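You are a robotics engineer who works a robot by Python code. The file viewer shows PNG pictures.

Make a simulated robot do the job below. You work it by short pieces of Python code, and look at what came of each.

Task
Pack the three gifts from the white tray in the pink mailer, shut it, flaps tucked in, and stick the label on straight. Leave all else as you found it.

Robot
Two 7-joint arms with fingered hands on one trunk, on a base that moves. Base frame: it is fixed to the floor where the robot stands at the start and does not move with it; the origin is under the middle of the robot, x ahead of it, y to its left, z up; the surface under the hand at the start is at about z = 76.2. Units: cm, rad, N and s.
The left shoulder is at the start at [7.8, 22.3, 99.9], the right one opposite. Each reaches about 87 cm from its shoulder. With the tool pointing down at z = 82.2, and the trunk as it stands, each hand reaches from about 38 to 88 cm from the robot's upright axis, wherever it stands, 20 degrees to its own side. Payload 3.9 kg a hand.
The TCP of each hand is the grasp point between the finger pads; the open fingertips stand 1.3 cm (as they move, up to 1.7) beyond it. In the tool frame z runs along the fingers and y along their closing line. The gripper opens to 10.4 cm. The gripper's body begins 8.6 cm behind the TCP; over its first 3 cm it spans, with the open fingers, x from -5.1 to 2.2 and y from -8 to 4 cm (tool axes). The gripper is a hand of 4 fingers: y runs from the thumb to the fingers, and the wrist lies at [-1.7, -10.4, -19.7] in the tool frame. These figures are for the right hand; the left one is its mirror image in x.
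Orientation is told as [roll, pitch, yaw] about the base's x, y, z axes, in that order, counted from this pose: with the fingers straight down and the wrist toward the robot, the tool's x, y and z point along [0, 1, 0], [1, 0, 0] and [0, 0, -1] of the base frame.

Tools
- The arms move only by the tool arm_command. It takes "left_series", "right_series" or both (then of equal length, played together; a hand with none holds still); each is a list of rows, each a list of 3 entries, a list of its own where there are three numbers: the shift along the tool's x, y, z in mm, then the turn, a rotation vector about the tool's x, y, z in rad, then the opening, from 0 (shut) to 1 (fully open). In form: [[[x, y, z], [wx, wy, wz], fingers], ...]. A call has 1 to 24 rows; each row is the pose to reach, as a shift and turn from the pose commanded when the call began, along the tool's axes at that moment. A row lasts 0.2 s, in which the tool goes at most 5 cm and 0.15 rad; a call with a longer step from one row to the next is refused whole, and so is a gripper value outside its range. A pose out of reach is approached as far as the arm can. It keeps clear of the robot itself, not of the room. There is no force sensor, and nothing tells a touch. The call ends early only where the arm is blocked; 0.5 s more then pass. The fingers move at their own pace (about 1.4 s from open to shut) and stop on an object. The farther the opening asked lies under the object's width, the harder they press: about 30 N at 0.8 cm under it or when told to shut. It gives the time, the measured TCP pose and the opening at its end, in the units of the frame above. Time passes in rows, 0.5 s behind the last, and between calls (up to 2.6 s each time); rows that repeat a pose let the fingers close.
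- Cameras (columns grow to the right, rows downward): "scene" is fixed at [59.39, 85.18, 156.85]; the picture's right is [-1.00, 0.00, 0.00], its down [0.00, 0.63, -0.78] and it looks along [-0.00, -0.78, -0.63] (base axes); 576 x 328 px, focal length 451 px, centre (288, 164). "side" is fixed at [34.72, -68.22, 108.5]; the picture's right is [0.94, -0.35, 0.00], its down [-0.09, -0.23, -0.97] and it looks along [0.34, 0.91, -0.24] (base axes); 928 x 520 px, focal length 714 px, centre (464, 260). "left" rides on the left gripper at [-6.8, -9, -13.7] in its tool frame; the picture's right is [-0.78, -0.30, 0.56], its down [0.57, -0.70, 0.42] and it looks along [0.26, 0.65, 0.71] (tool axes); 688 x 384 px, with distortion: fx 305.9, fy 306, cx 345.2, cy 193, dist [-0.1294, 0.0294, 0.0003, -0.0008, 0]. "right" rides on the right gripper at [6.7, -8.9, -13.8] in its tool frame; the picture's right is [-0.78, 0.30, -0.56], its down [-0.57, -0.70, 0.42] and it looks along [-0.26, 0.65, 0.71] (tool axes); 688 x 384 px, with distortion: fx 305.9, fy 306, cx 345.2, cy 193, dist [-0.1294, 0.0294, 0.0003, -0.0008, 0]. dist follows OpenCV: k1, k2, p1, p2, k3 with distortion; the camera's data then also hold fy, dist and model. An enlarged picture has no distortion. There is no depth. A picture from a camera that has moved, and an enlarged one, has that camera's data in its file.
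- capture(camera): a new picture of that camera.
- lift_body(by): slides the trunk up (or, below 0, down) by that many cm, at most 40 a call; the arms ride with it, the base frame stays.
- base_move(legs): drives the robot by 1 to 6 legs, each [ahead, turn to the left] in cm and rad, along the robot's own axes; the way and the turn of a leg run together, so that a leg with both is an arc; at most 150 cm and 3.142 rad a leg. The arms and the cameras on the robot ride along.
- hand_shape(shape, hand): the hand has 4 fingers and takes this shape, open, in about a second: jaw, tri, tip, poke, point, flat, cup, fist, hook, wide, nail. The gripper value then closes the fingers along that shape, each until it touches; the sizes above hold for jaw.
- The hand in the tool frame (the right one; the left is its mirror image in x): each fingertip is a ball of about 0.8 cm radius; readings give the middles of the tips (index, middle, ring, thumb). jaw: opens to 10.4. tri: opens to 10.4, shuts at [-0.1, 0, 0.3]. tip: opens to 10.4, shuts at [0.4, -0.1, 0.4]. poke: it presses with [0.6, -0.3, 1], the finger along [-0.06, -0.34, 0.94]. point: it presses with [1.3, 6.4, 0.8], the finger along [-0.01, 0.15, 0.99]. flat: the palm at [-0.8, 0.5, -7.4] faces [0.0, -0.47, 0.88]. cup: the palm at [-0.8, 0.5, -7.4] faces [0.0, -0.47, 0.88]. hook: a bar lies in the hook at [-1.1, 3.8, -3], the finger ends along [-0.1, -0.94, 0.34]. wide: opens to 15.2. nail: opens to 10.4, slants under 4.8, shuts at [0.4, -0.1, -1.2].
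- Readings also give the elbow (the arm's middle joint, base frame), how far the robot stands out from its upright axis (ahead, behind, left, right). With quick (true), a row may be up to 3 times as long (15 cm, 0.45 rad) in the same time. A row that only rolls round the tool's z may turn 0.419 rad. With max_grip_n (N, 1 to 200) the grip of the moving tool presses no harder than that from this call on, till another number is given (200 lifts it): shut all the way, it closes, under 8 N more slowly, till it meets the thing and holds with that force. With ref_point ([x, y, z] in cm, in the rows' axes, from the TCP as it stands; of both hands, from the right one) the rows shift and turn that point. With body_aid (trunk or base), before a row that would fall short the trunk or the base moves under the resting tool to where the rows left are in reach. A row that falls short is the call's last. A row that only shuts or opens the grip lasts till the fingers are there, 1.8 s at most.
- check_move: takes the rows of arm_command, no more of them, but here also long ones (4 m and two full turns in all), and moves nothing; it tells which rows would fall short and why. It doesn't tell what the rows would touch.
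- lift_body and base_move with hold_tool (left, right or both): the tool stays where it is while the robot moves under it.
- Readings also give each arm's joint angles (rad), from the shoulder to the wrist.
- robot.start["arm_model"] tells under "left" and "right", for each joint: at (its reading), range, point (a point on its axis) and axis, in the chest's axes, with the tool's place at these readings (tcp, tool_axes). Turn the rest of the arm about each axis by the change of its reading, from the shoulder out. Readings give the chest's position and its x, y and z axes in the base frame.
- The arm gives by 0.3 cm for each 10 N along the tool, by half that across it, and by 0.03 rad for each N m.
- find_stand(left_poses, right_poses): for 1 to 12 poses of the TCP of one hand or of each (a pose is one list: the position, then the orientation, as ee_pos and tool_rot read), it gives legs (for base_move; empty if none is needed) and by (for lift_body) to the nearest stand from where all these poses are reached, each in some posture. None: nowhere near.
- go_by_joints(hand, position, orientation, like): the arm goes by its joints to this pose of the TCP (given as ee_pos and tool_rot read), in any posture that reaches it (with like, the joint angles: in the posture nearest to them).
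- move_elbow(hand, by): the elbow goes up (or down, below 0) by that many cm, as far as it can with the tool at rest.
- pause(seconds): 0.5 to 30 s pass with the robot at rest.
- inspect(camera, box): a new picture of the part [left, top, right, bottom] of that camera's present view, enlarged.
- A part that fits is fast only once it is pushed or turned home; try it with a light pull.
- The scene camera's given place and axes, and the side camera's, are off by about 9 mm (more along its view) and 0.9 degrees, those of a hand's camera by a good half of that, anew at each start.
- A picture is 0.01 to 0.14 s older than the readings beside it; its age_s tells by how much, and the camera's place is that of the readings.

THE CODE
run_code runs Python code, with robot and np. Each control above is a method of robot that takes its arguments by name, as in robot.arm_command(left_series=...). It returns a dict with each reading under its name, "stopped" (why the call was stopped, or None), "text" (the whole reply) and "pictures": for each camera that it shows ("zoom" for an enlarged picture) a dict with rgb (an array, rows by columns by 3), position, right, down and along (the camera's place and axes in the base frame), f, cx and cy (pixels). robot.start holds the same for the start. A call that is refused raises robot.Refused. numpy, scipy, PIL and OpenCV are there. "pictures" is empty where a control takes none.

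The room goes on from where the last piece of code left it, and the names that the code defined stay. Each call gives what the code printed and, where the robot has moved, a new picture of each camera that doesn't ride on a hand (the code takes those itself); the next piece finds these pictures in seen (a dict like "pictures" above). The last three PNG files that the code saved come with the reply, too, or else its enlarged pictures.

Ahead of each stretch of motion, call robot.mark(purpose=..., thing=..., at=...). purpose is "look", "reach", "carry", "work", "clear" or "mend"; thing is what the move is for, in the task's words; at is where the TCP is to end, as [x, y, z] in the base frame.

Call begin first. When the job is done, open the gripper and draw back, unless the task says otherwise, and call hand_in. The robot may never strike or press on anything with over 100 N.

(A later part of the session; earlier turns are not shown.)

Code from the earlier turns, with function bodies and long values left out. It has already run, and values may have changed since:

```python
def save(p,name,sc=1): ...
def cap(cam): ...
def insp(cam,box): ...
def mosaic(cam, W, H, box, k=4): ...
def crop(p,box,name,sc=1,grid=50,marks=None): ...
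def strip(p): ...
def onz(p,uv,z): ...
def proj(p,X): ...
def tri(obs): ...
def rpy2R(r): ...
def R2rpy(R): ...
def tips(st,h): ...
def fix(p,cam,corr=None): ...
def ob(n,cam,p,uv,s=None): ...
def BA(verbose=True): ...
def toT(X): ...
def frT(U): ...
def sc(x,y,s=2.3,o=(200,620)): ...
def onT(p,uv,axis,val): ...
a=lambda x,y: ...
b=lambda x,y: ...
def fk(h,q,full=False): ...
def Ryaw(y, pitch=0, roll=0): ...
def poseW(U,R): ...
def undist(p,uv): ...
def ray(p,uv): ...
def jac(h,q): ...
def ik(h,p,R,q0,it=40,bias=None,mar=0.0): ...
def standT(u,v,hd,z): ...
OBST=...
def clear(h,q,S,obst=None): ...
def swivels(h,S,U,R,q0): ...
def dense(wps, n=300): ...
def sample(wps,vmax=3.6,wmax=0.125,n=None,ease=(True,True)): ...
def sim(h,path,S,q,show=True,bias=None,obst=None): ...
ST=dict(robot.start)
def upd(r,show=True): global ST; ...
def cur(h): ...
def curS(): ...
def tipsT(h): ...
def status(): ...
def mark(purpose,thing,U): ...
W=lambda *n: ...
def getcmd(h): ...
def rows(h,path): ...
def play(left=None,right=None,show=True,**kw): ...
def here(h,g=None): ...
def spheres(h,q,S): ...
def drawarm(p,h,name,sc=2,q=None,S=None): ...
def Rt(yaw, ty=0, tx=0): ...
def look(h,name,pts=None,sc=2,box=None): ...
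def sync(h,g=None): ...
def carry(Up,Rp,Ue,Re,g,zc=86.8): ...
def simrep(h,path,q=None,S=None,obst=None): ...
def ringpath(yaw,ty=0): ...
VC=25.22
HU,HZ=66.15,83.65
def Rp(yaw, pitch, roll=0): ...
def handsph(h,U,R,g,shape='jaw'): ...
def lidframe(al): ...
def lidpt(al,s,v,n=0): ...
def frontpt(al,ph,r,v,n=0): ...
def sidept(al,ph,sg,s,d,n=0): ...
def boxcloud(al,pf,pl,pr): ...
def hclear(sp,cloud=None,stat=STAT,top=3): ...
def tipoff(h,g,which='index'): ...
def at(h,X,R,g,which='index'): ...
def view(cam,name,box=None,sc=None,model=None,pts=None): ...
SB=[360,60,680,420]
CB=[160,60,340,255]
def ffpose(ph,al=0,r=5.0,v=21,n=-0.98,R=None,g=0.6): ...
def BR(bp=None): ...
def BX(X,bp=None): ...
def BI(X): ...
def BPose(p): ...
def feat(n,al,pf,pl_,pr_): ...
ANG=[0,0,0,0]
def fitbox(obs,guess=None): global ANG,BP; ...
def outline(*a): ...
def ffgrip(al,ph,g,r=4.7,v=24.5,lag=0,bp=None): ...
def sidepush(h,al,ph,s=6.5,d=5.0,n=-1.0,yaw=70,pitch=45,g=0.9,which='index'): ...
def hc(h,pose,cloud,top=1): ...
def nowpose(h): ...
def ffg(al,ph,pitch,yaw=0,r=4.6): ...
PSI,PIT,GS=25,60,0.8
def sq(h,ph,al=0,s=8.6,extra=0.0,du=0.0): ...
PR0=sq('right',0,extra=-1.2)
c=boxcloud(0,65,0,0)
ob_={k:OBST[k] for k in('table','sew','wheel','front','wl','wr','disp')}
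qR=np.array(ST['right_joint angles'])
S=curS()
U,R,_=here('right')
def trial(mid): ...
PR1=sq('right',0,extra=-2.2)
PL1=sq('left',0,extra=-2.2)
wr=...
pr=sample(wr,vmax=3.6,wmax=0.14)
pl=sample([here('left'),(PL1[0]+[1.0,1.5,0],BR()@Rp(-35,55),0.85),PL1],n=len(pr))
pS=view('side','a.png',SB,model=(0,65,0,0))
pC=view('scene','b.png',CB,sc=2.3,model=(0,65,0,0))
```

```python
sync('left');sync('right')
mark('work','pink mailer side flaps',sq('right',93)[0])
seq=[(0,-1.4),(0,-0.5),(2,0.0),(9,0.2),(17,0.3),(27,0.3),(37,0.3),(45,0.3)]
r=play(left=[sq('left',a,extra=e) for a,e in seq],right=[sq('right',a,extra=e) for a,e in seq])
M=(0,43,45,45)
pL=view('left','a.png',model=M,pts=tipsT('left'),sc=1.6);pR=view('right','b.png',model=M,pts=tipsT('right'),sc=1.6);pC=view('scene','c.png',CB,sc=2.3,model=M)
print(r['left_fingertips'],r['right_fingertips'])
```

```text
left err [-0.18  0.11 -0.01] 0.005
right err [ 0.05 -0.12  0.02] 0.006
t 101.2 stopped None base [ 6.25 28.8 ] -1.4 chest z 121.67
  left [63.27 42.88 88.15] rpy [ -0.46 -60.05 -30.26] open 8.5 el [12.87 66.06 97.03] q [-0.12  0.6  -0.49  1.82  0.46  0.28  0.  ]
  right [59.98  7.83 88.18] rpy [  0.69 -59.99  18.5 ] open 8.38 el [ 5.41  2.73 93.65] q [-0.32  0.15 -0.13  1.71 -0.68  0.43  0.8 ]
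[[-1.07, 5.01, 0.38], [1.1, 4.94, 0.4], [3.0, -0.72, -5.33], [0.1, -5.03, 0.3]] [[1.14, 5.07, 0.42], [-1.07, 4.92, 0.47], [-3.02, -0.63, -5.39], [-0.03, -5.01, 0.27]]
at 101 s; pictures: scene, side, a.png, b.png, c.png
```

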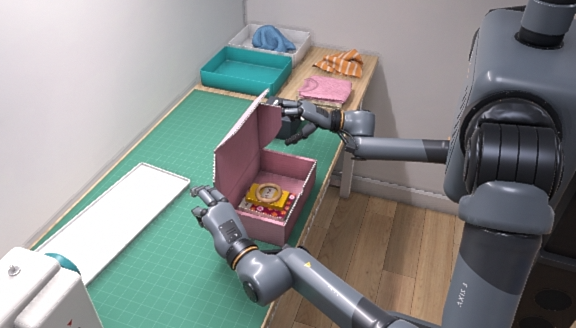

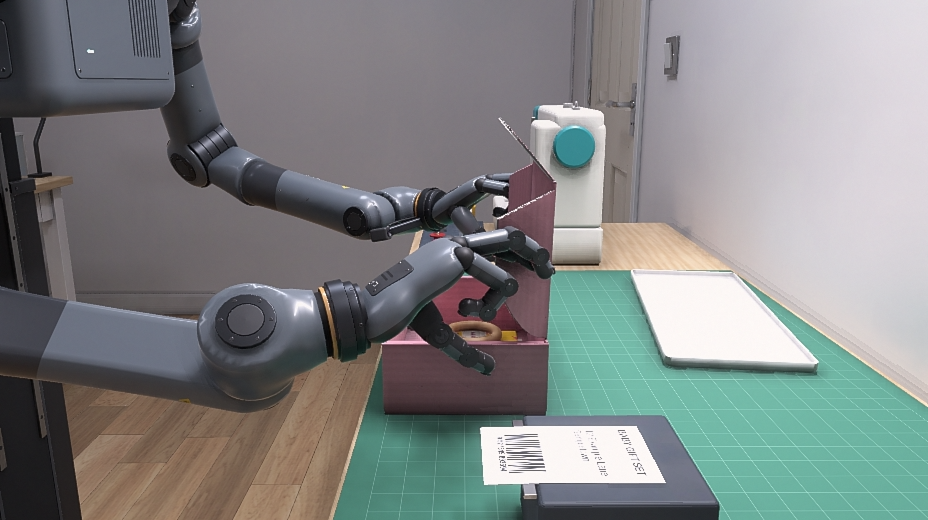

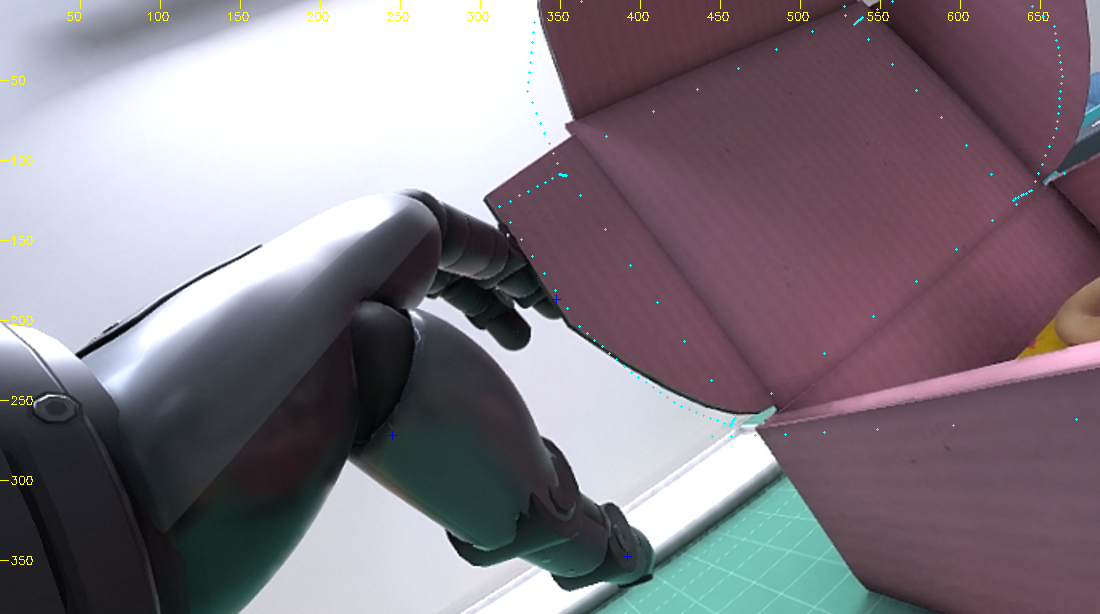

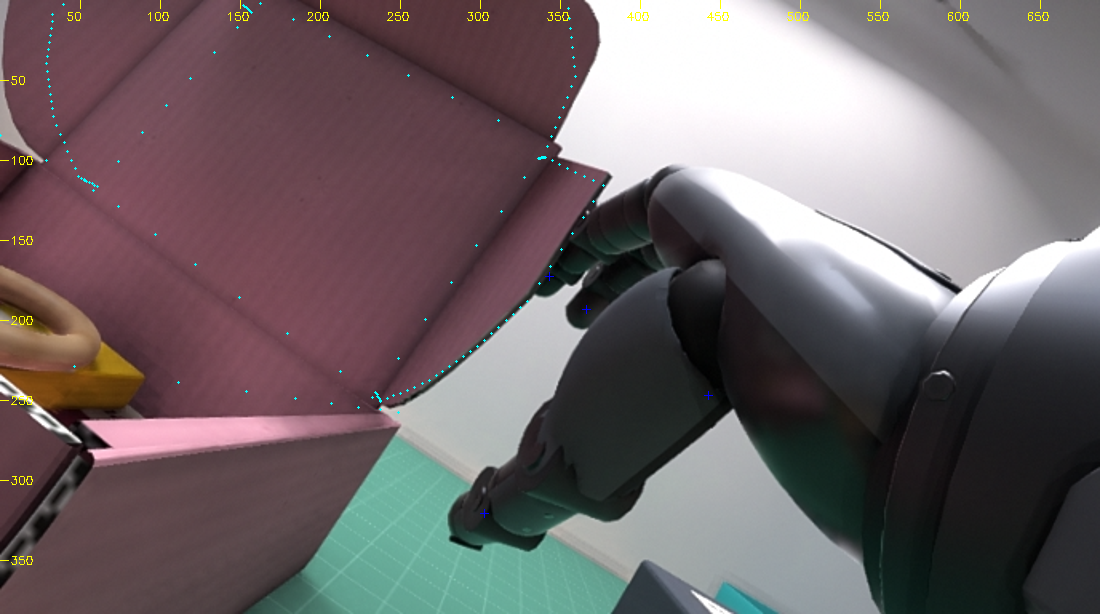

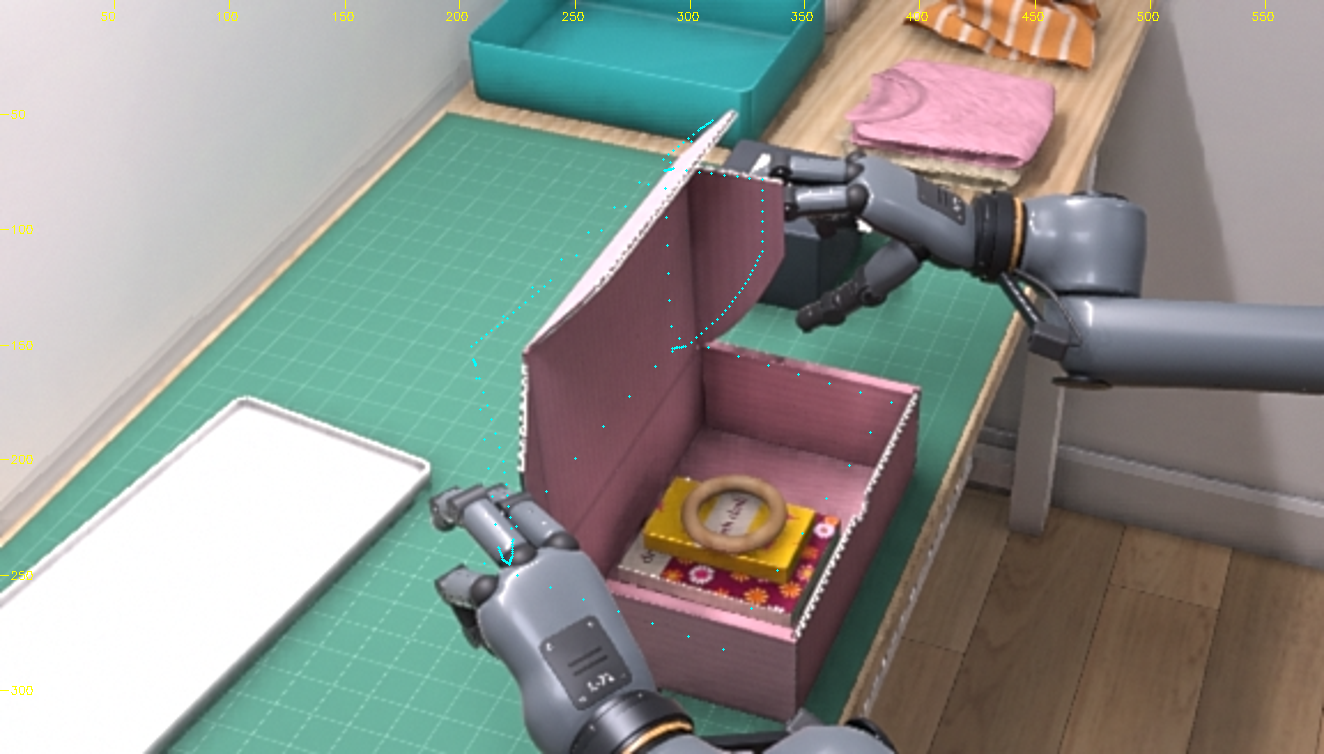

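```python
pS=view('side','a.png',SB)
fitbox([(pC,2.3,dict(FLt=(796,640),FLb=(796,720),FRt=(920,387),BRt=(706,342),lidL=(523,352),lfT=(519,469),rfT=(783,180),rfB=(782,252))),
 (pL,1.6,dict(lfT=(484,200),lidL=(565,126),BLt=(757,429),BLb=(871,592))),(pR,1.6,dict(rfT=(611,176),lidR=(561,147),BRt=(399,426),BRb=(304,567),FRt=(91,466)))],[0,43,30,55])
print(BI(tipsT('left')),BI(tipsT('right')))
pS=view('side','a.png',SB,model=ANG)
```

```text
BP [-2.27 -0.8  -0.45] ANG [-2.28 43.   20.82 54.5 ] res [ 0.04  0.12 -0.02  0.35  0.04  0.13 -0.37 -0.27 -0.03  0.14 -0.1   0.12 -0.18 -0.06  0.07  0.04  0.08 -0.13  0.26 -0.08  0.14 -0.2   0.13 -0.23
  0.16 -0.2   0.07 -0.03  0.13 -0.26 -0.09 -0.05 -0.02 -0.2 ]
[[67.32 41.41 92.31]
 [68.39 43.29 92.23]
 [62.61 48.84 90.18]
 [63.5  44.94 83.64]] [[64.74 10.68 92.37]
 [65.45  8.59 92.2 ]
 [58.7   4.14 90.31]
 [60.24  7.9  83.71]]
at 101 s; pictures: a.png
```

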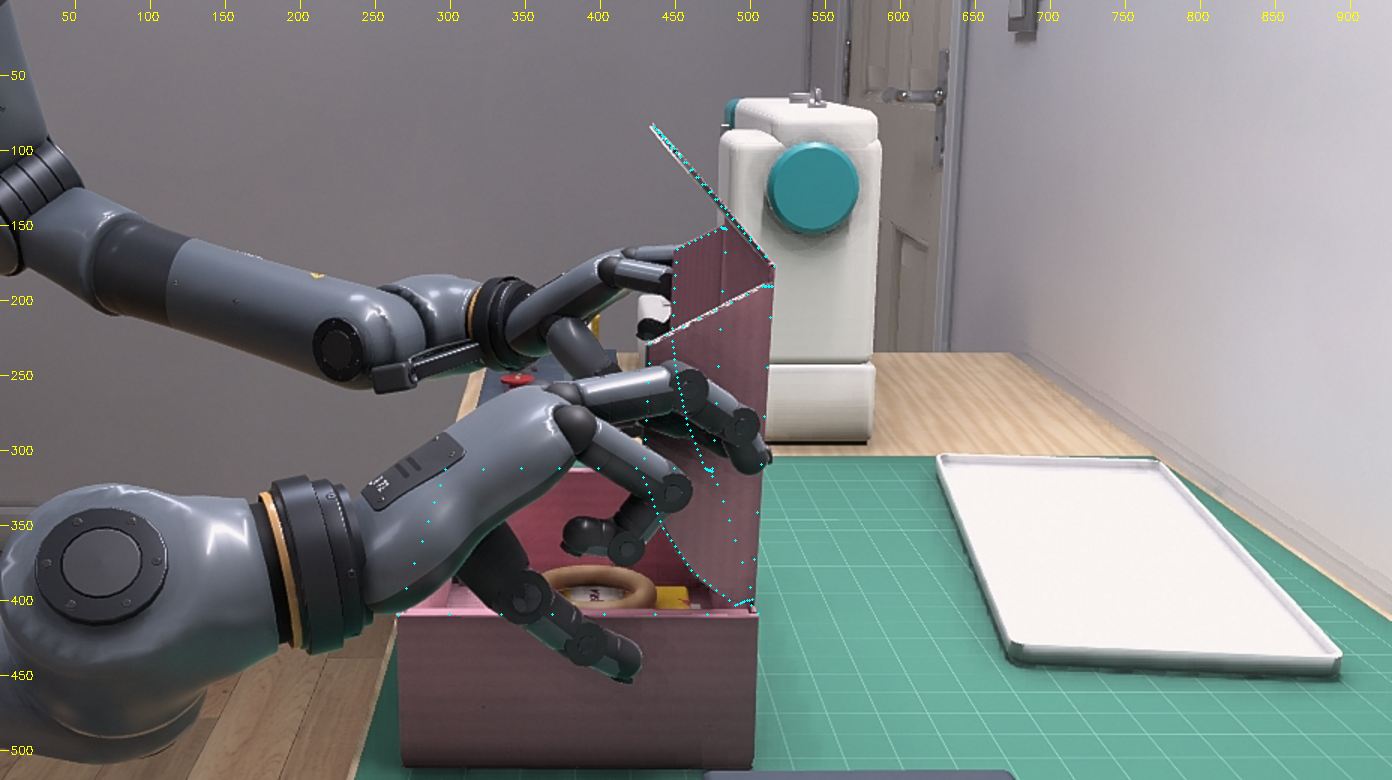

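```python
def sq2(h,ph,psi,L,al=0,s=8.6,extra=0.0,a0=-2.0):
    sg=1 if h=='left' else -1;p=np.radians(psi)
    X=sidept(a0,ph,sg,s,6.6)+L*np.array([np.cos(p),-sg*np.sin(p),0])+0.95*np.array([np.sin(p),sg*np.cos(p),0])
    X[2]=HZ+s;X[1]-=sg*extra
    return BPose(at(h,X,Rp(-sg*psi,PIT),GS))
print(sq2('left',23,30,3.35)[0],here('left')[0],sq2('right',54.6,19,3.5)[0],here('right')[0])
ts=np.array([0.1,0.27,0.47,0.67,0.85,0.96,1])
pl=[sq2('left',23+47*t,30-18*min(1,t*1.5),3.35) for t in ts];pr=[sq2('right',54.6+15.4*t,19-7*t,3.5-0.15*t) for t in ts]
c=boxcloud(-2,43,70,70);print(hc('left',pl[-1],c,3),hc('right',pr[-1],c,3))
r=play(left=pl,right=pr)
M=(-2,43,70,70)
pL=view('left','a.png',model=M,pts=tipsT('left'),sc=1.6);pR=view('right','b.png',model=M,pts=tipsT('right'),sc=1.6);pC=view('scene','c.png',CB,sc=2.3,model=M)
```

```text
[63.25 42.84 88.16] [63.46 42.77 88.16] [60.01  7.95 88.16] [59.93  7.94 88.16]
[(-0.3, 'index', 'lf'), (2.4, 'thumb_tip', 'wl'), (2.9, 'index_tip', 'lid')] [(-0.3, 'index', 'rf'), (2.4, 'thumb_tip', 'wr'), (2.8, 'index_tip', 'lid')]
left err [ 0.15  0.12 -0.01] 0.005
right err [-0.15  0.06 -0.11] 0.005
t 103.3 stopped None base [ 6.25 28.8 ] -1.4 chest z 121.48
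  left [59.23 39.56 88.15] rpy [  0.23 -60.1  -12.38] open 8.5 el [ 3.34 49.54 94.11] q [-0.44 -0.01 -0.4   1.97  0.23  0.13 -0.37]
  right [58.69  9.4  88.05] rpy [ -0.23 -59.99  11.51] open 8.53 el [ 3.51  8.37 93.56] q [-0.41 -0.04 -0.15  1.79 -0.7   0.35  0.63]
at 103 s; pictures: scene, side, a.png, b.png, c.png
```

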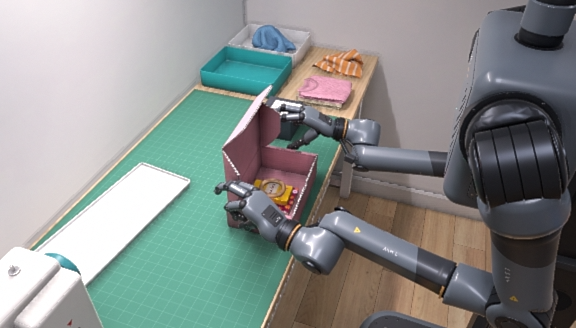

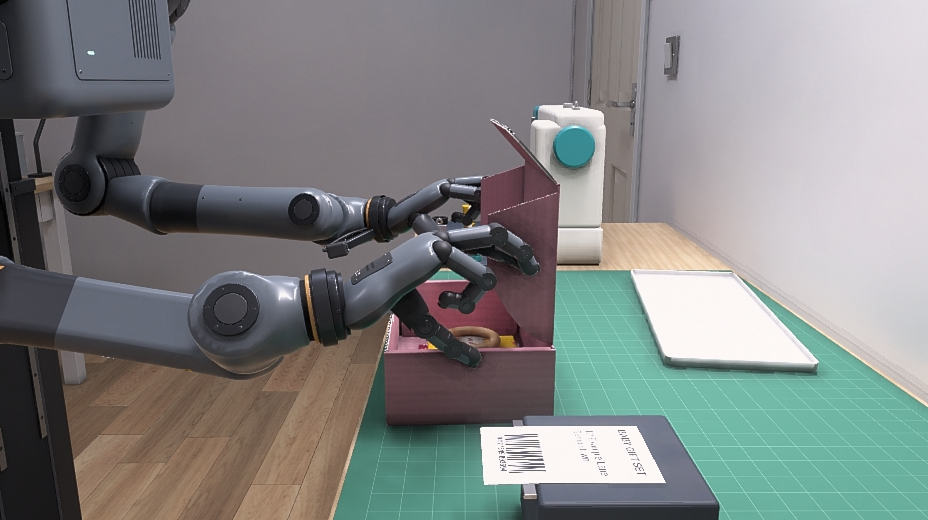

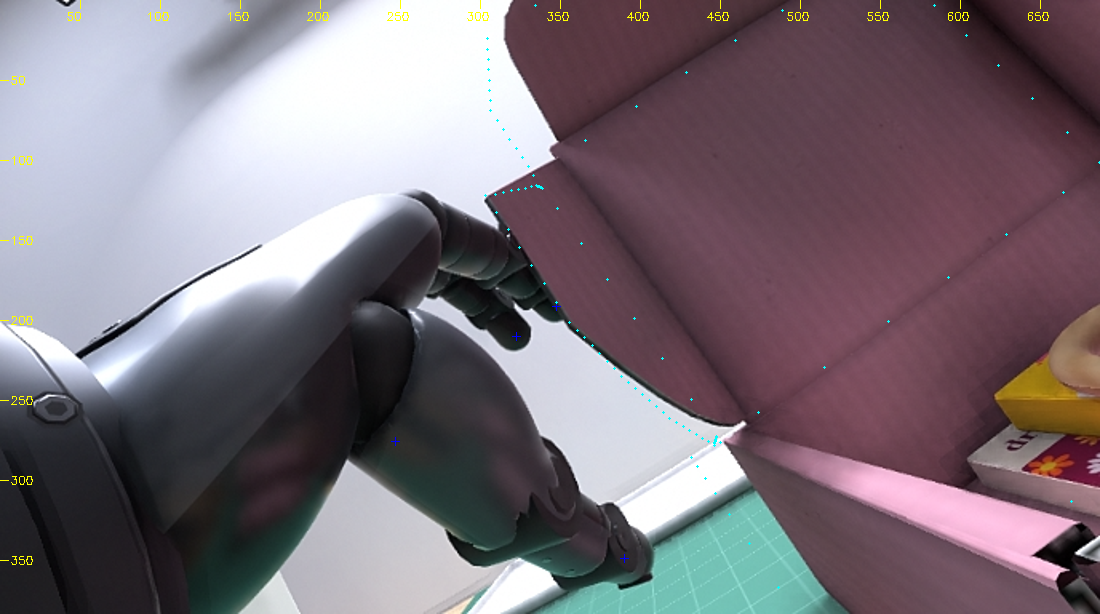

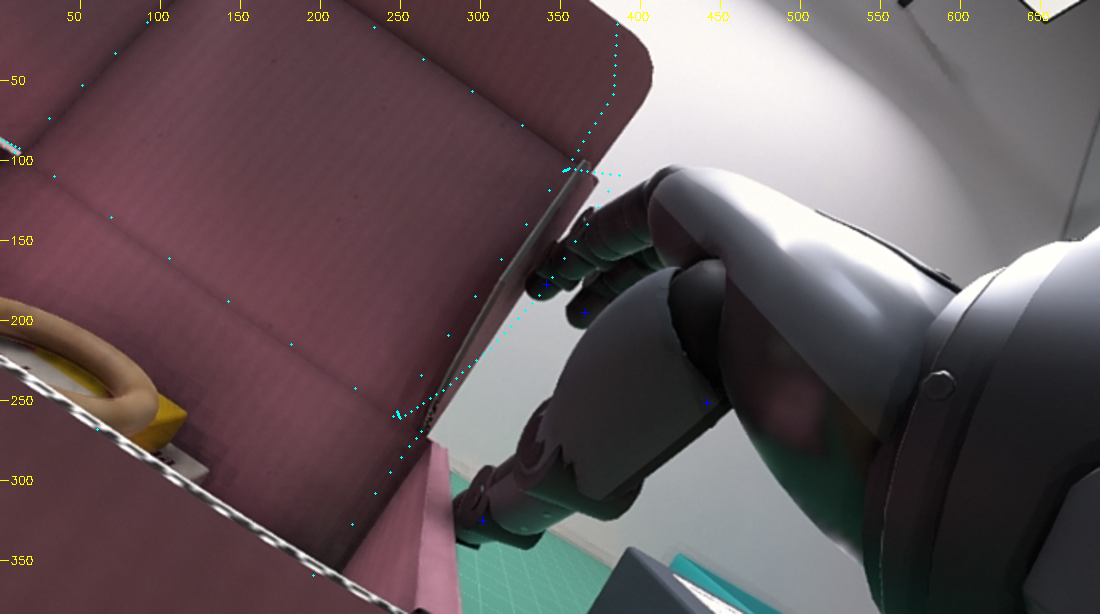

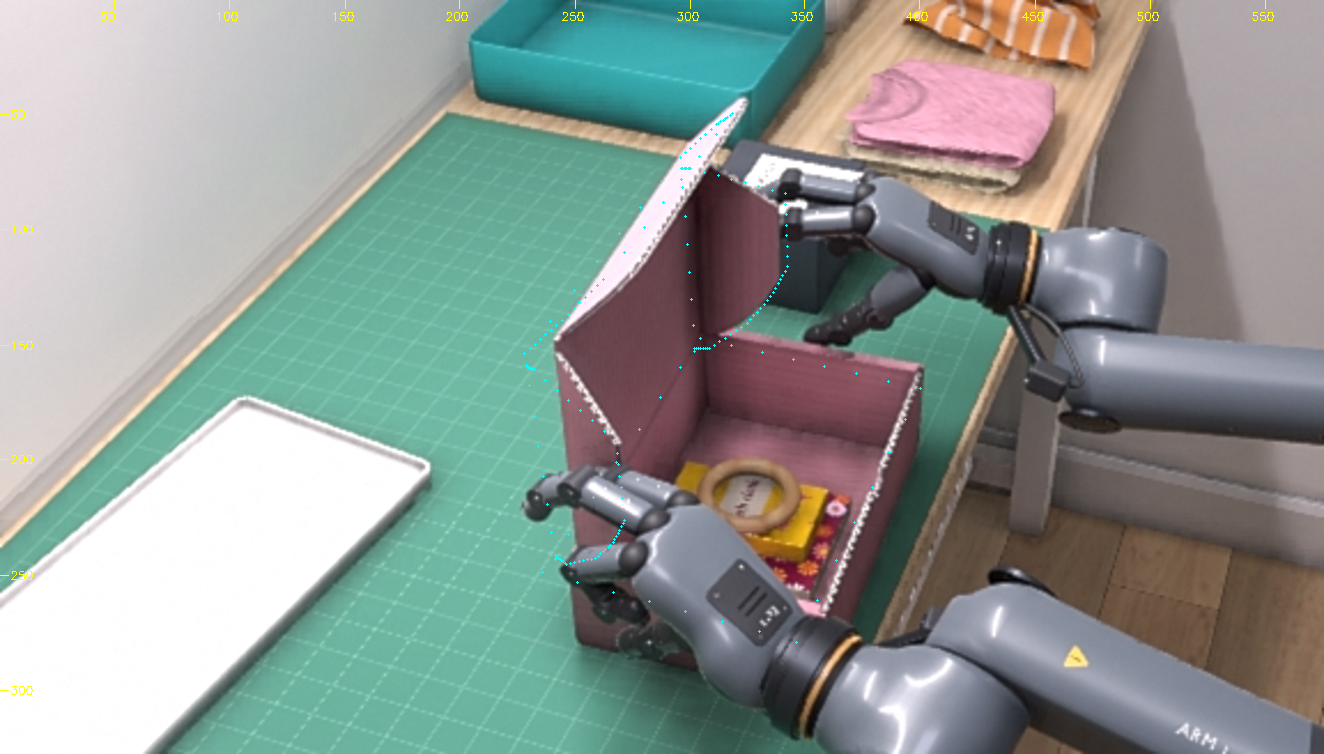

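```python
pS=view('side','a.png',SB)
Sraw=fix(seen['side'],'side')
fitbox([(pC,2.3,dict(FLt=(822,612),FRt=(922,367),lidL=(556,337),lfT=(617,442),BLb=(578,642),lidR=(711,166))),
 (pL,1.6,dict(lfT=(486,199),lidL=(550,149),BLt=(723,441),FLt=(1058,580))),(pR,1.6,dict(rfT=(584,160),rfB=(502,284),lidR=(598,180),BRt=(447,447))),
 (Sraw,1,dict(BRt=(555,348),BRb=(553,421),FRb=(387,423),FRt=(385,352),lidR=(559,183)))],[-2,43,45,93])
print(BI(tipsT('left')),BI(tipsT('right')))
pS=view('side','a.png',SB,model=ANG);pR=view('right','b.png',model=ANG,sc=1.6)
```

```text
BP [-2.42 -2.71  2.28] ANG [ 0.71 43.   50.5  98.38] res [-0.02  0.33  0.12  0.07  0.19  0.39  0.19  0.33 -0.21  0.04 -0.94 -1.38 -0.05  0.05  0.1  -0.1   0.04 -0.03 -0.2   0.04  0.2  -0.2   0.02 -0.13
  0.24 -0.2   0.14  0.04  0.03  0.1  -0.04  0.06  0.05  0.17 -0.02  0.03 -0.46  0.23]
[[64.7  40.34 92.23]
 [65.31 42.48 92.24]
 [58.25 46.27 90.19]
 [60.17 42.79 83.64]] [[63.26 13.57 92.03]
 [63.59 11.4  92.08]
 [56.14  8.24 90.21]
 [58.35 11.61 83.58]]
at 103 s; pictures: a.png, b.png
```

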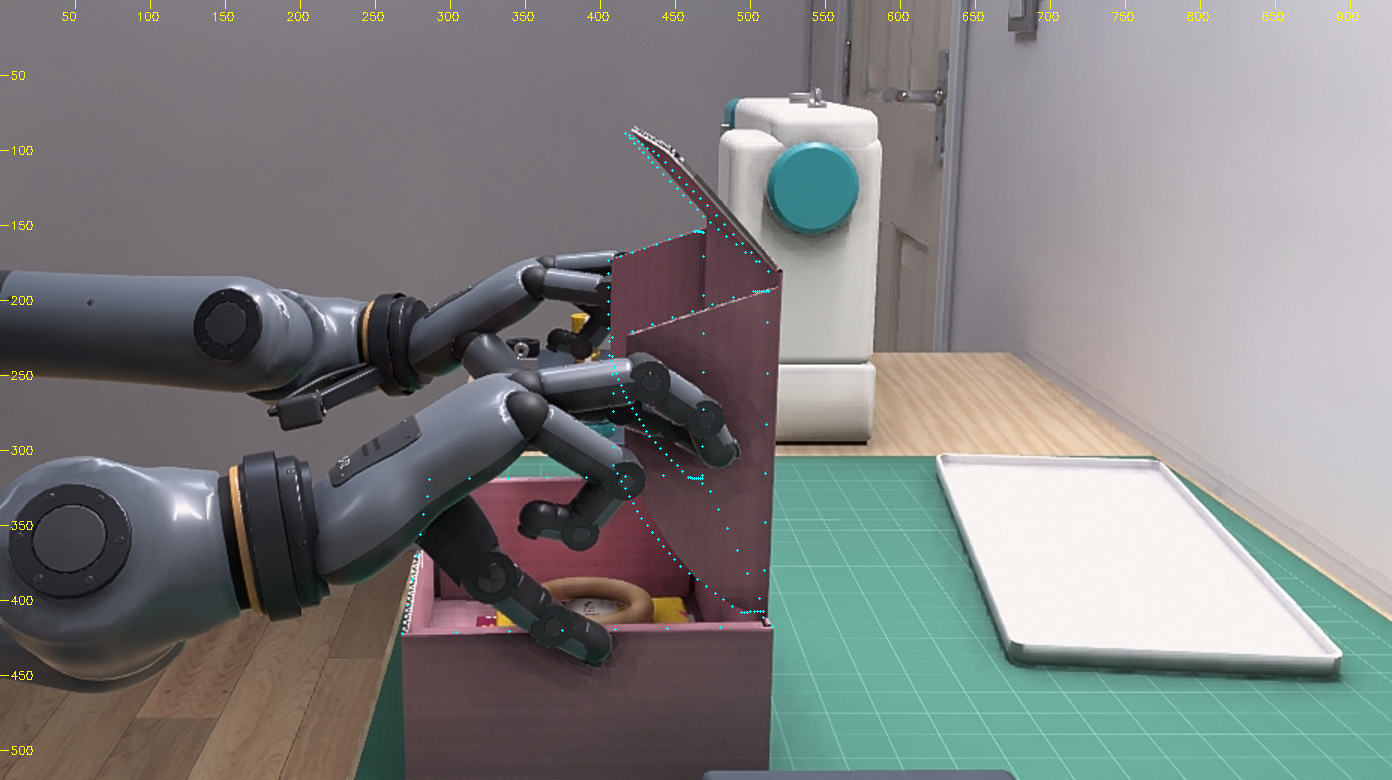

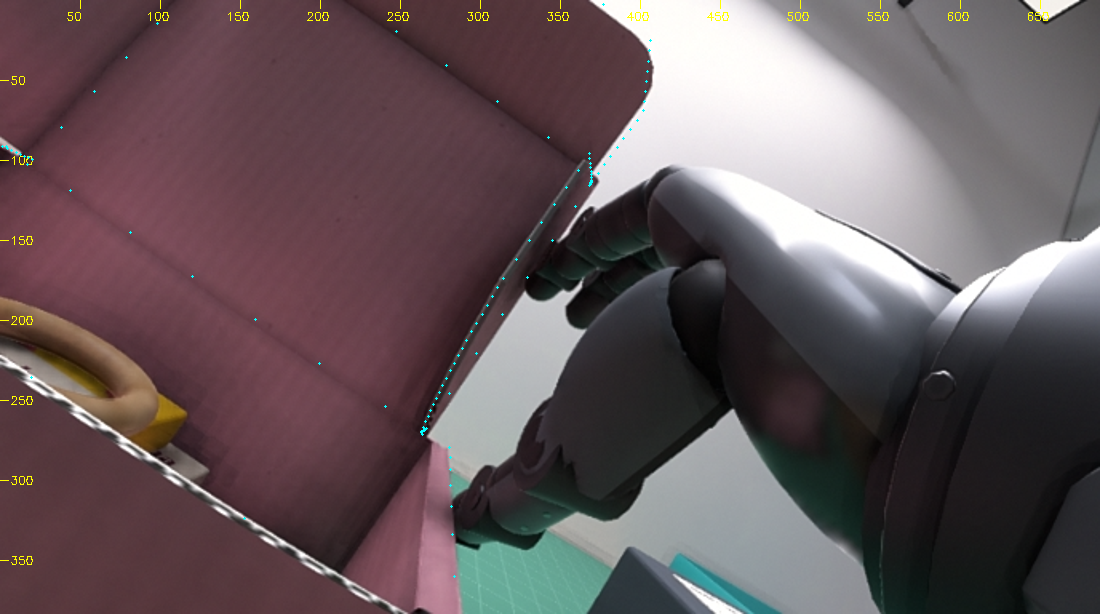

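```python
fitbox([(pC,2.3,dict(FLt=(822,612),FRt=(922,367),lidL=(556,337),lfT=(617,442),BLb=(578,642))),
 (pL,1.6,dict(lfT=(486,199),lidL=(550,149),BLt=(723,441),FLt=(1058,580))),(pR,1.6,dict(rfT=(584,160),rfB=(502,284),lidR=(598,180),BRt=(447,447))),
 (Sraw,1,dict(BRt=(555,348),BRb=(553,421),FRb=(387,423),FRt=(385,352),lidR=(559,183)))])
def tippose(h,Xb,psi,pitch=PIT,g=GS):
    sg=1 if h=='left' else -1
    return BPose(at(h,Xb,Rp(-sg*psi,pitch),g))
X0=BI(here('left')[0]+here('left')[1]@tipoff('left',GS));print(X0,BI(tipsT('left'))[0])
X1=np.array([63.15,36.95,92.25])
pl=[tippose('left',X0+(X1-X0)*[min(1,1.35*t),t,t],14.7) for t in (0.08,0.25,0.45,0.65,0.82,0.95,1)]
r=play(left=pl)
M=(0,43,93,97)
pL=view('left','a.png',model=M,pts=tipsT('left'),sc=1.6);pR=view('right','b.png',model=M,pts=tipsT('right'),sc=1.6);pC=view('scene','c.png',CB,sc=2.3,model=M)
```

```text
BP [-2.42 -2.76  2.67] ANG [-0.75 43.   50.95 98.79] res [ 0.1   0.28  0.07 -0.01 -0.09  0.33  0.05  0.15 -0.13  0.06 -0.   -0.02  0.15  0.05  0.06 -0.03 -0.05  0.02  0.18 -0.17  0.08 -0.23  0.11 -0.04
  0.15  0.03  0.11  0.1   0.04  0.06  0.12  0.22  0.05  0.07 -0.    0.22]
[64.69 40.29 92.25] [64.81 40.36 92.23]
left err [-0.    0.02  0.05] 0.006
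t 105.2 stopped None base [ 6.25 28.8 ] -1.4 chest z 121.64
  left [57.68 36.04 88.21] rpy [ -0.11 -60.28 -11.7 ] open 8.3 el [ 2.23 47.64 95.02] q [-0.49 -0.06 -0.47  1.99  0.34  0.14 -0.57]
  right [58.72  9.19 88.08] rpy [ -0.11 -59.93  11.28] open 8.33 el [ 3.56  8.67 93.84] q [-0.41 -0.04 -0.14  1.78 -0.7   0.35  0.63]
at 105 s; pictures: scene, side, a.png, b.png, c.png
```

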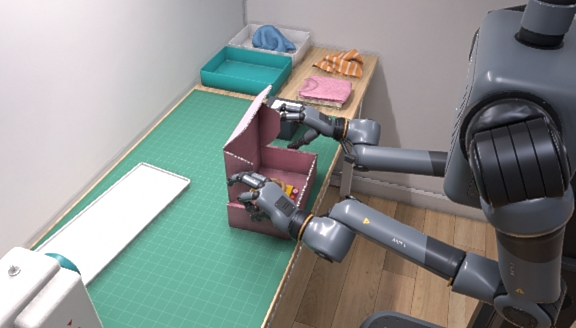

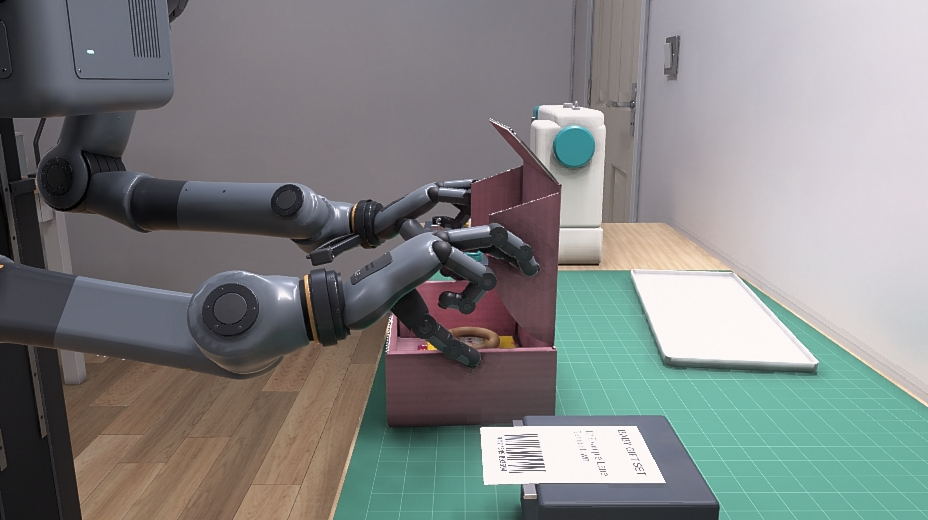

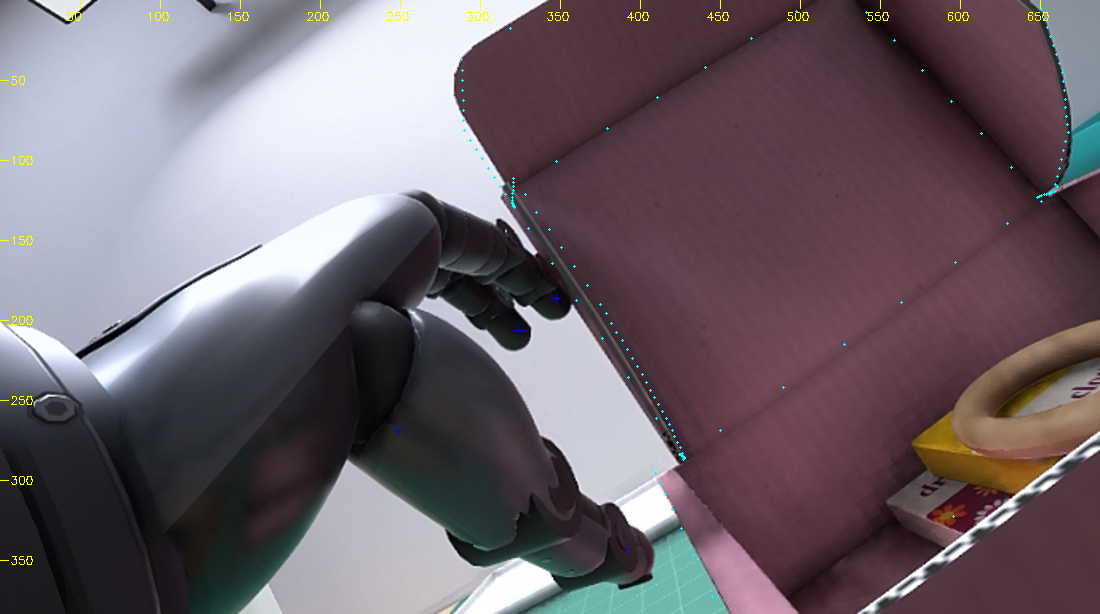

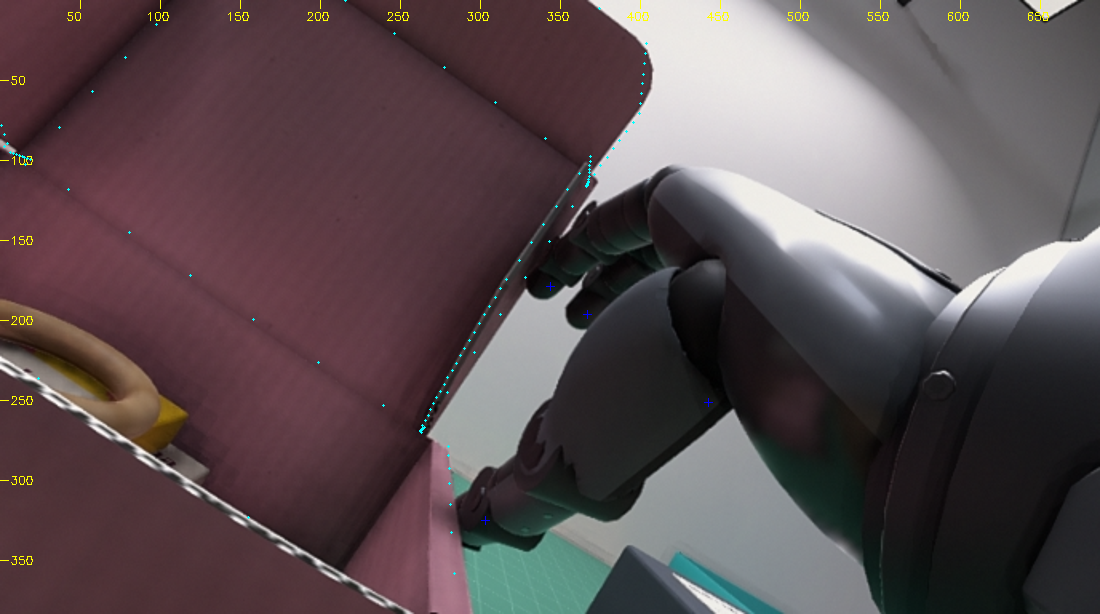

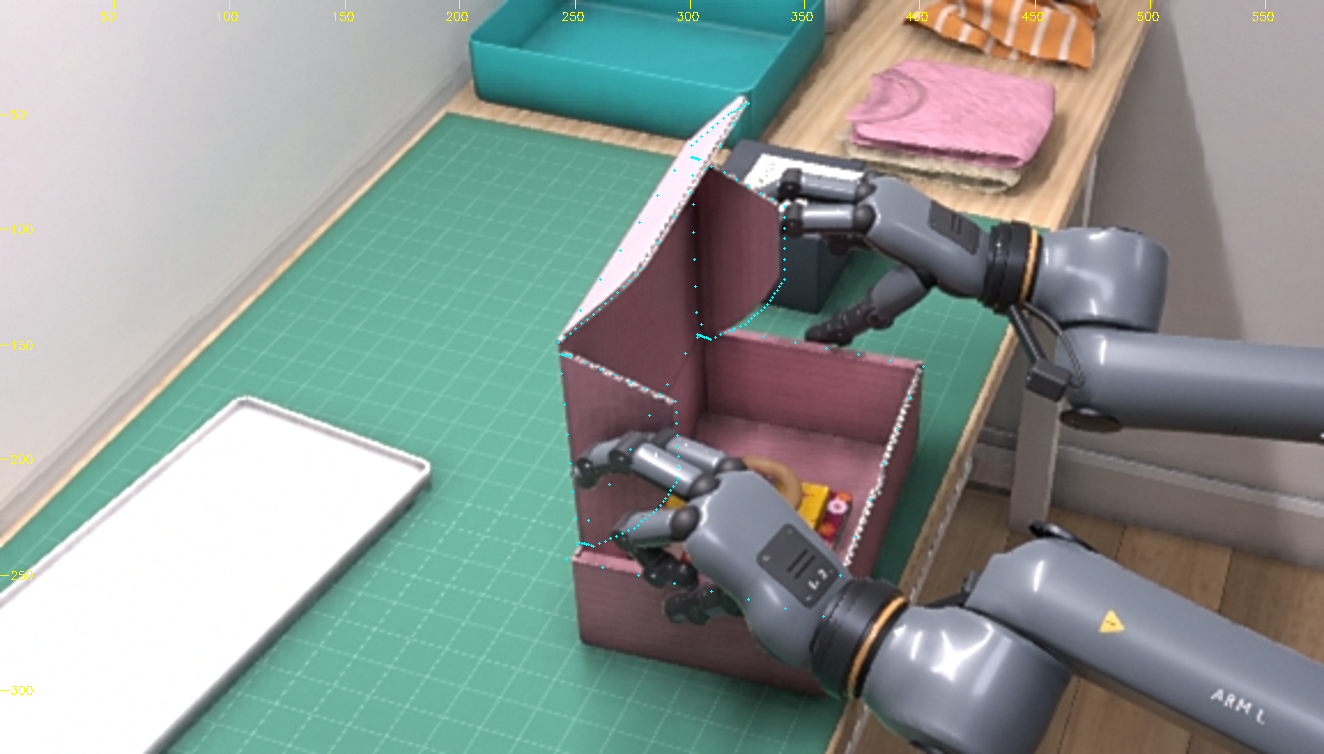

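```python
XB={h:BI(here(h)[0]+here(h)[1]@tipoff(h,GS)) for h in('left','right')};print(XB)
PS0={'left':14.7,'right':8.8}
def lower(h,al,dv=0,pit=None):
    X=XB[h];e,m=lidframe(al);s=X[2]-HZ;d=HU-X[0];sg=1 if h=='left' else -1
    Y=np.array([HU,X[1]-sg*dv,HZ])+s*e+d*m
    t=min(1,al/28)
    return tippose(h,Y,PS0[h]+(22-PS0[h])*t,PIT-10*min(1,al/55) if pit is None else pit)
als=[1.5,5,10,15,20,25,28]
pl=[lower('left',a,0.2*min(1,a/5)) for a in als];pr=[lower('right',a,0.0) for a in als]
for a in (28,55):
    c=boxcloud(a,43,93,95);print(hc('left',lower('left',a,0.2),c,3),hc('right',lower('right',a),c,3))
simrep('left',[lower('left',a,0.2) for a in range(5,56,5)],obst={'table':OBST['table']});simrep('right',[lower('right',a) for a in range(5,56,5)],obst={'table':OBST['table']})
mark('work','pink mailer lid',lower('right',55)[0])
r=play(left=pl,right=pr)
M=(28,43,93,97)
pL=view('left','a.png',model=M,sc=1.6);pR=view('right','b.png',model=M,sc=1.6);pS=view('side','c.png',SB,model=M)
```

```text
{'left': array([63.15, 36.95, 92.25]), 'right': array([63.23, 13.45, 92.25])}
[(-0.2, 'index_tip', 'lf'), (1.5, 'thumb_tip', 'wl'), (2.2, 'index_tip', 'lid')] [(0.1, 'index_tip', 'rf'), (1.8, 'thumb_tip', 'wr'), (2.1, 'index_tip', 'lid')]
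[(-0.2, 'index_tip', 'lf'), (1.3, 'index', 'lid'), (1.5, 'index_tip', 'wl')] [(0.1, 'index_tip', 'rf'), (1.2, 'index', 'lid'), (1.6, 'index_tip', 'wr')]
11 rows; min clear (5.3, 'thumb', 'table') row 10 max err 0.01 min margin 0.36 j2 row 0 min|q6| 0.05 end el [-1.42 52.02 96.37] [-0.6   0.11 -0.51  2.05  0.37  0.05 -0.5 ] end clear (5.3, 'thumb', 'table')
11 rows; min clear (5.3, 'thumb', 'table') row 10 max err 0.01 min margin 0.44 j2 row 0 min|q6| 0.36 end el [ 0.5  -1.41 96.04] [-0.47  0.33 -0.21  1.77 -0.68  0.41  0.85] end clear (5.3, 'thumb', 'table')
left err [-0.09 -0.19 -0.02] 0.006
right err [-0.19 -0.02 -0.07] 0.006
t 107.1 stopped None base [ 6.25 28.8 ] -1.4 chest z 121.6
  left [53.8  35.87 85.98] rpy [  0.11 -54.95 -19.09] open 8.62 el [ 0.06 52.64 95.57] q [-0.55  0.12 -0.5   2.1   0.54  0.05 -0.65]
  right [55.07  8.48 85.97] rpy [  0.06 -54.83  24.29] open 8.41 el [ 2.18 -0.85 95.3 ] q [-0.43  0.3  -0.2   1.8  -0.66  0.43  0.84]
at 107 s; pictures: scene, side, a.png, b.png, c.png
```

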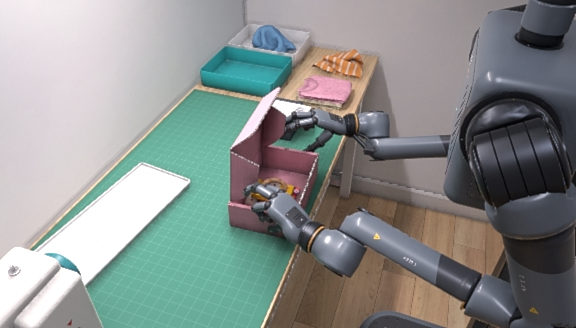

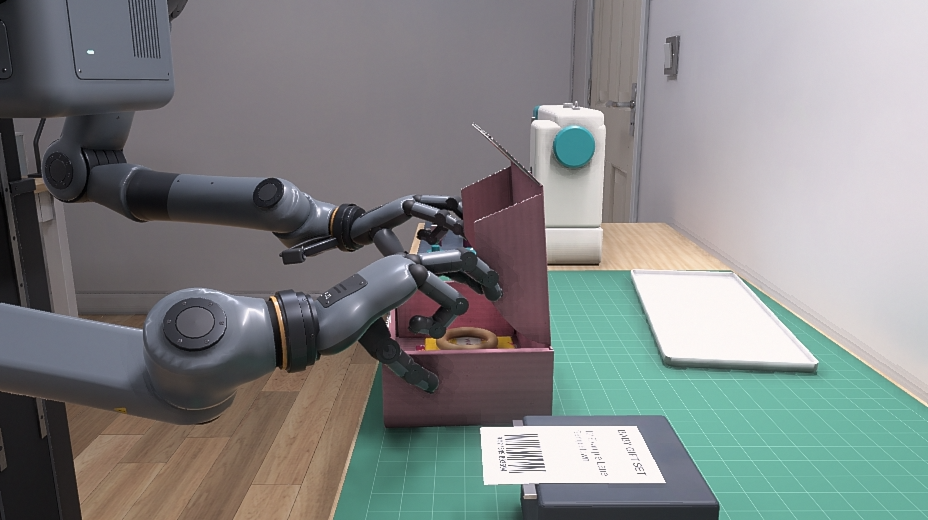

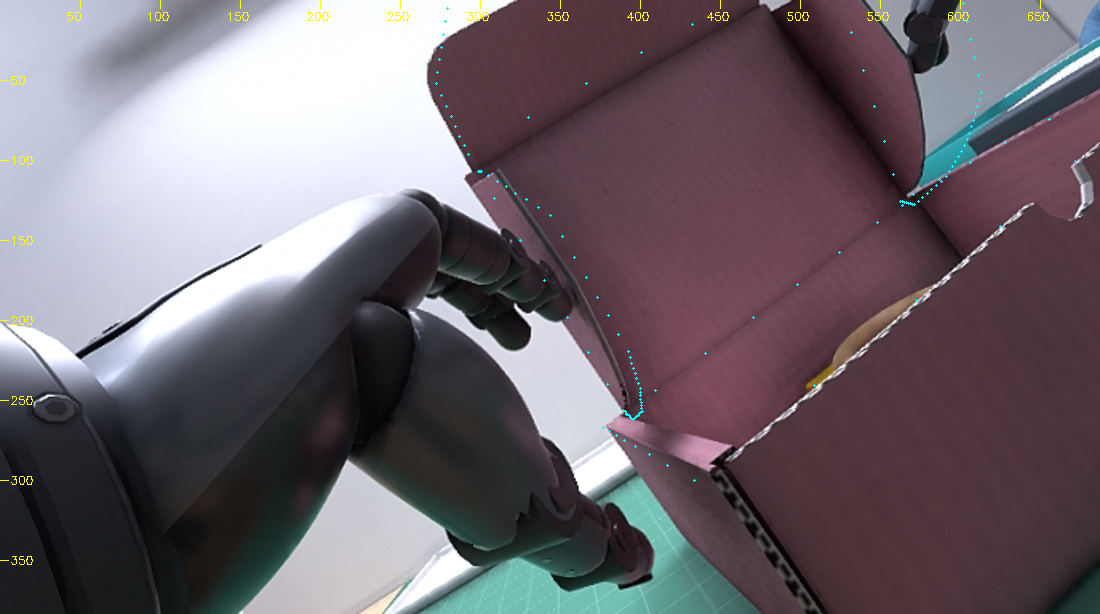

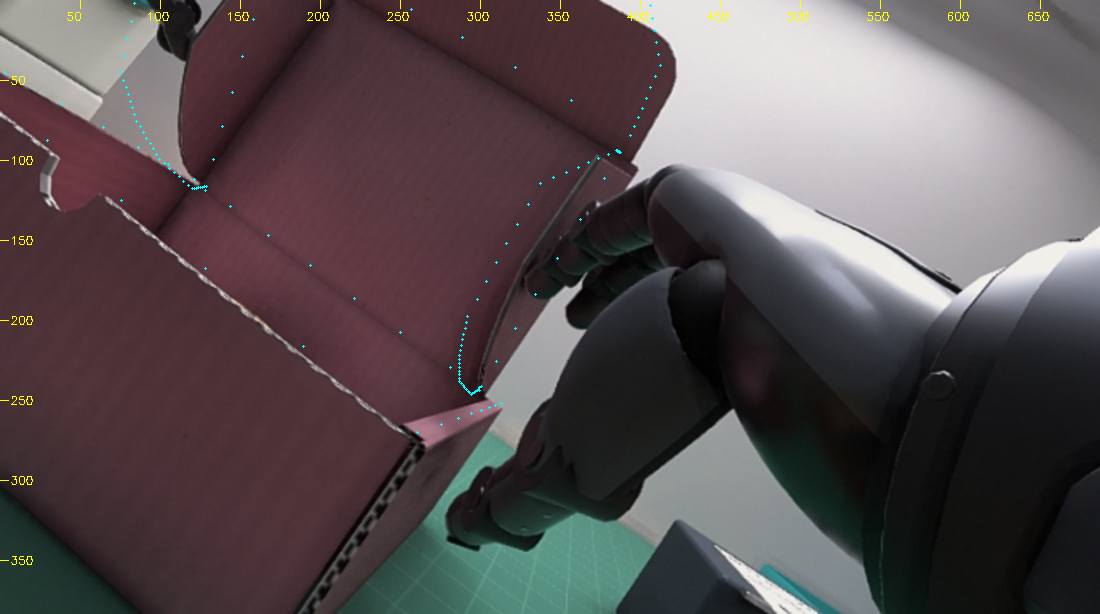

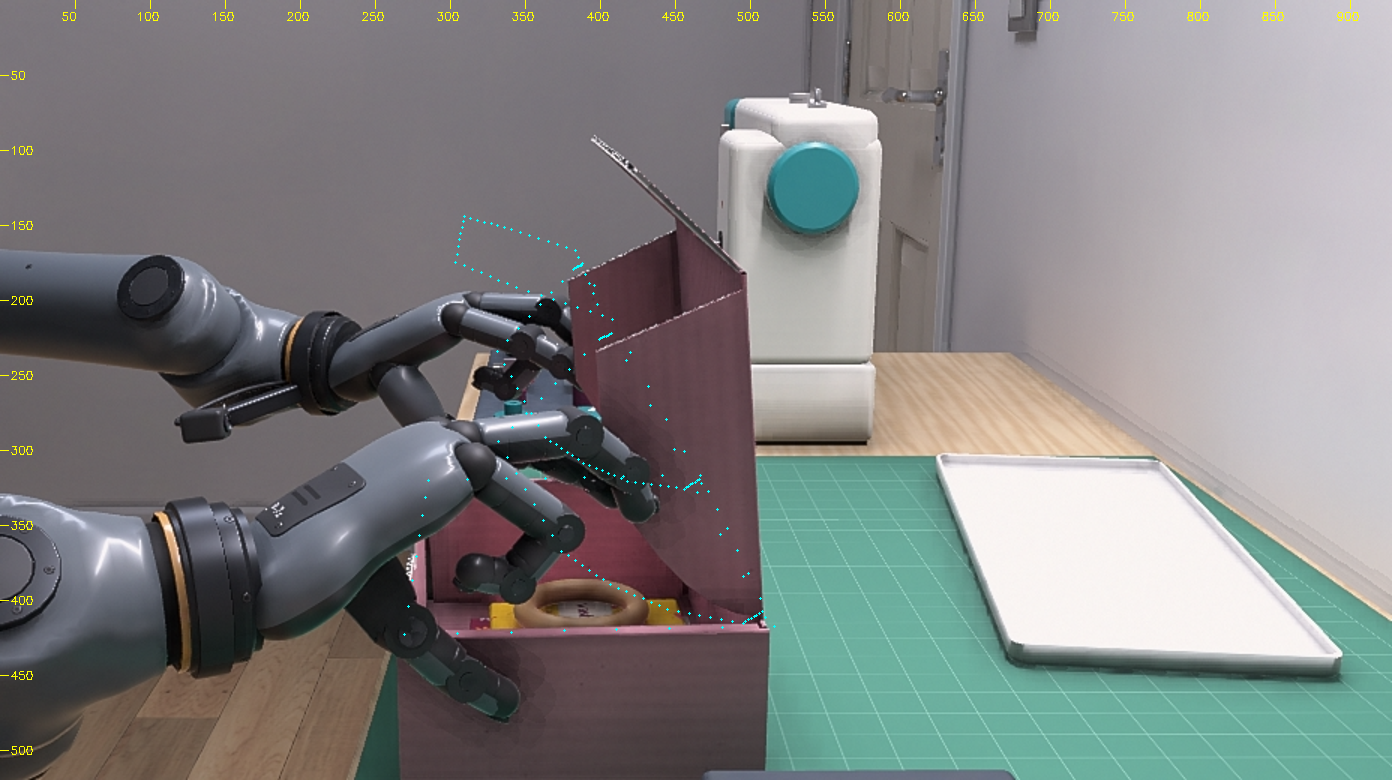

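```python
fitbox([(pL,1.6,dict(lfT=(499,169),lidL=(466,181),BLt=(607,426),FLt=(714,470))),(pR,1.6,dict(rfT=(598,158),lidR=(638,169),BRt=(502,406),FRt=(424,446))),
 (pS,1.5,dict(BRt=(769,629),FRt=(398,633),lidR=(746,272),rfT=(596,351),lfT=(569,282),lidL=(677,231),ffR=(594,137)))],[5,43,90,95])
print(BI(tipsT('left')),BI(tipsT('right')))
def paddle(h,al,s,ahead,gap,psi=0,pitch=60,g=0.5):
    # index side flat on the flap; lid corner lies `ahead` cm behind the tip along the finger, at lid length s
    sg=1 if h=='left' else -1;R=Rp(-sg*psi,pitch)
    C=lidpt(al,s,VC+sg*(11.1+0.82+gap));dirv=R@np.array([0,-0.42,0.91])
    return BPose(at(h,C+ahead*dirv,R,g))
for al,pit in((3,60),(25,66),(45,75)):
    c=boxcloud(al,43,90,90);p=paddle('left',al,11.5,2.2,0,0,pit);print(al,BI(p[0]+p[1]@tipoff('left',.5)),hc('left',p,c,5))
```

```text
BP [-2.63 -3.    2.61] ANG [ 5.41 40.55 93.35 96.8 ] res [ 0.06  0.07  0.08 -0.17  0.03 -0.02 -0.17  0.13  0.1  -0.27  0.17 -0.19  0.14  0.02 -0.07 -0.17  0.05 -0.03  0.04  0.14 -0.4   0.12 -0.4   0.11
 -0.23  0.05 -0.05 -0.69  1.19  1.12]
[[59.71 36.76 89.75]
 [60.4  38.8  89.8 ]
 [53.72 43.49 88.46]
 [54.64 40.01 81.69]] [[59.56 13.66 89.72]
 [60.46 11.71 89.72]
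 [53.76  6.95 88.56]
 [54.6  10.51 81.72]]
3 [66.82 37.14 93.33] [(-0.3, 'index', 'lf'), (0.1, 'index', 'lid'), (1.7, 'index', 'ff'), (2.9, 'thumb_tip', 'wl'), (3.8, 'thumb_tip', 'back')]
25 [62.74 37.14 92.41] [(-0.3, 'index', 'lf'), (0.1, 'index', 'lid'), (1.3, 'index', 'ff'), (1.7, 'thumb_tip', 'wl'), (3.5, 'flange', 'front')]
45 [59.71 37.14 90.37] [(-0.6, 'thumb', 'wl'), (-0.3, 'index', 'lf'), (-0.0, 'index', 'lid'), (1.2, 'index', 'ff'), (1.5, 'thumb', 'front')]
at 107 s; pictures: none, as the robot has not moved
```

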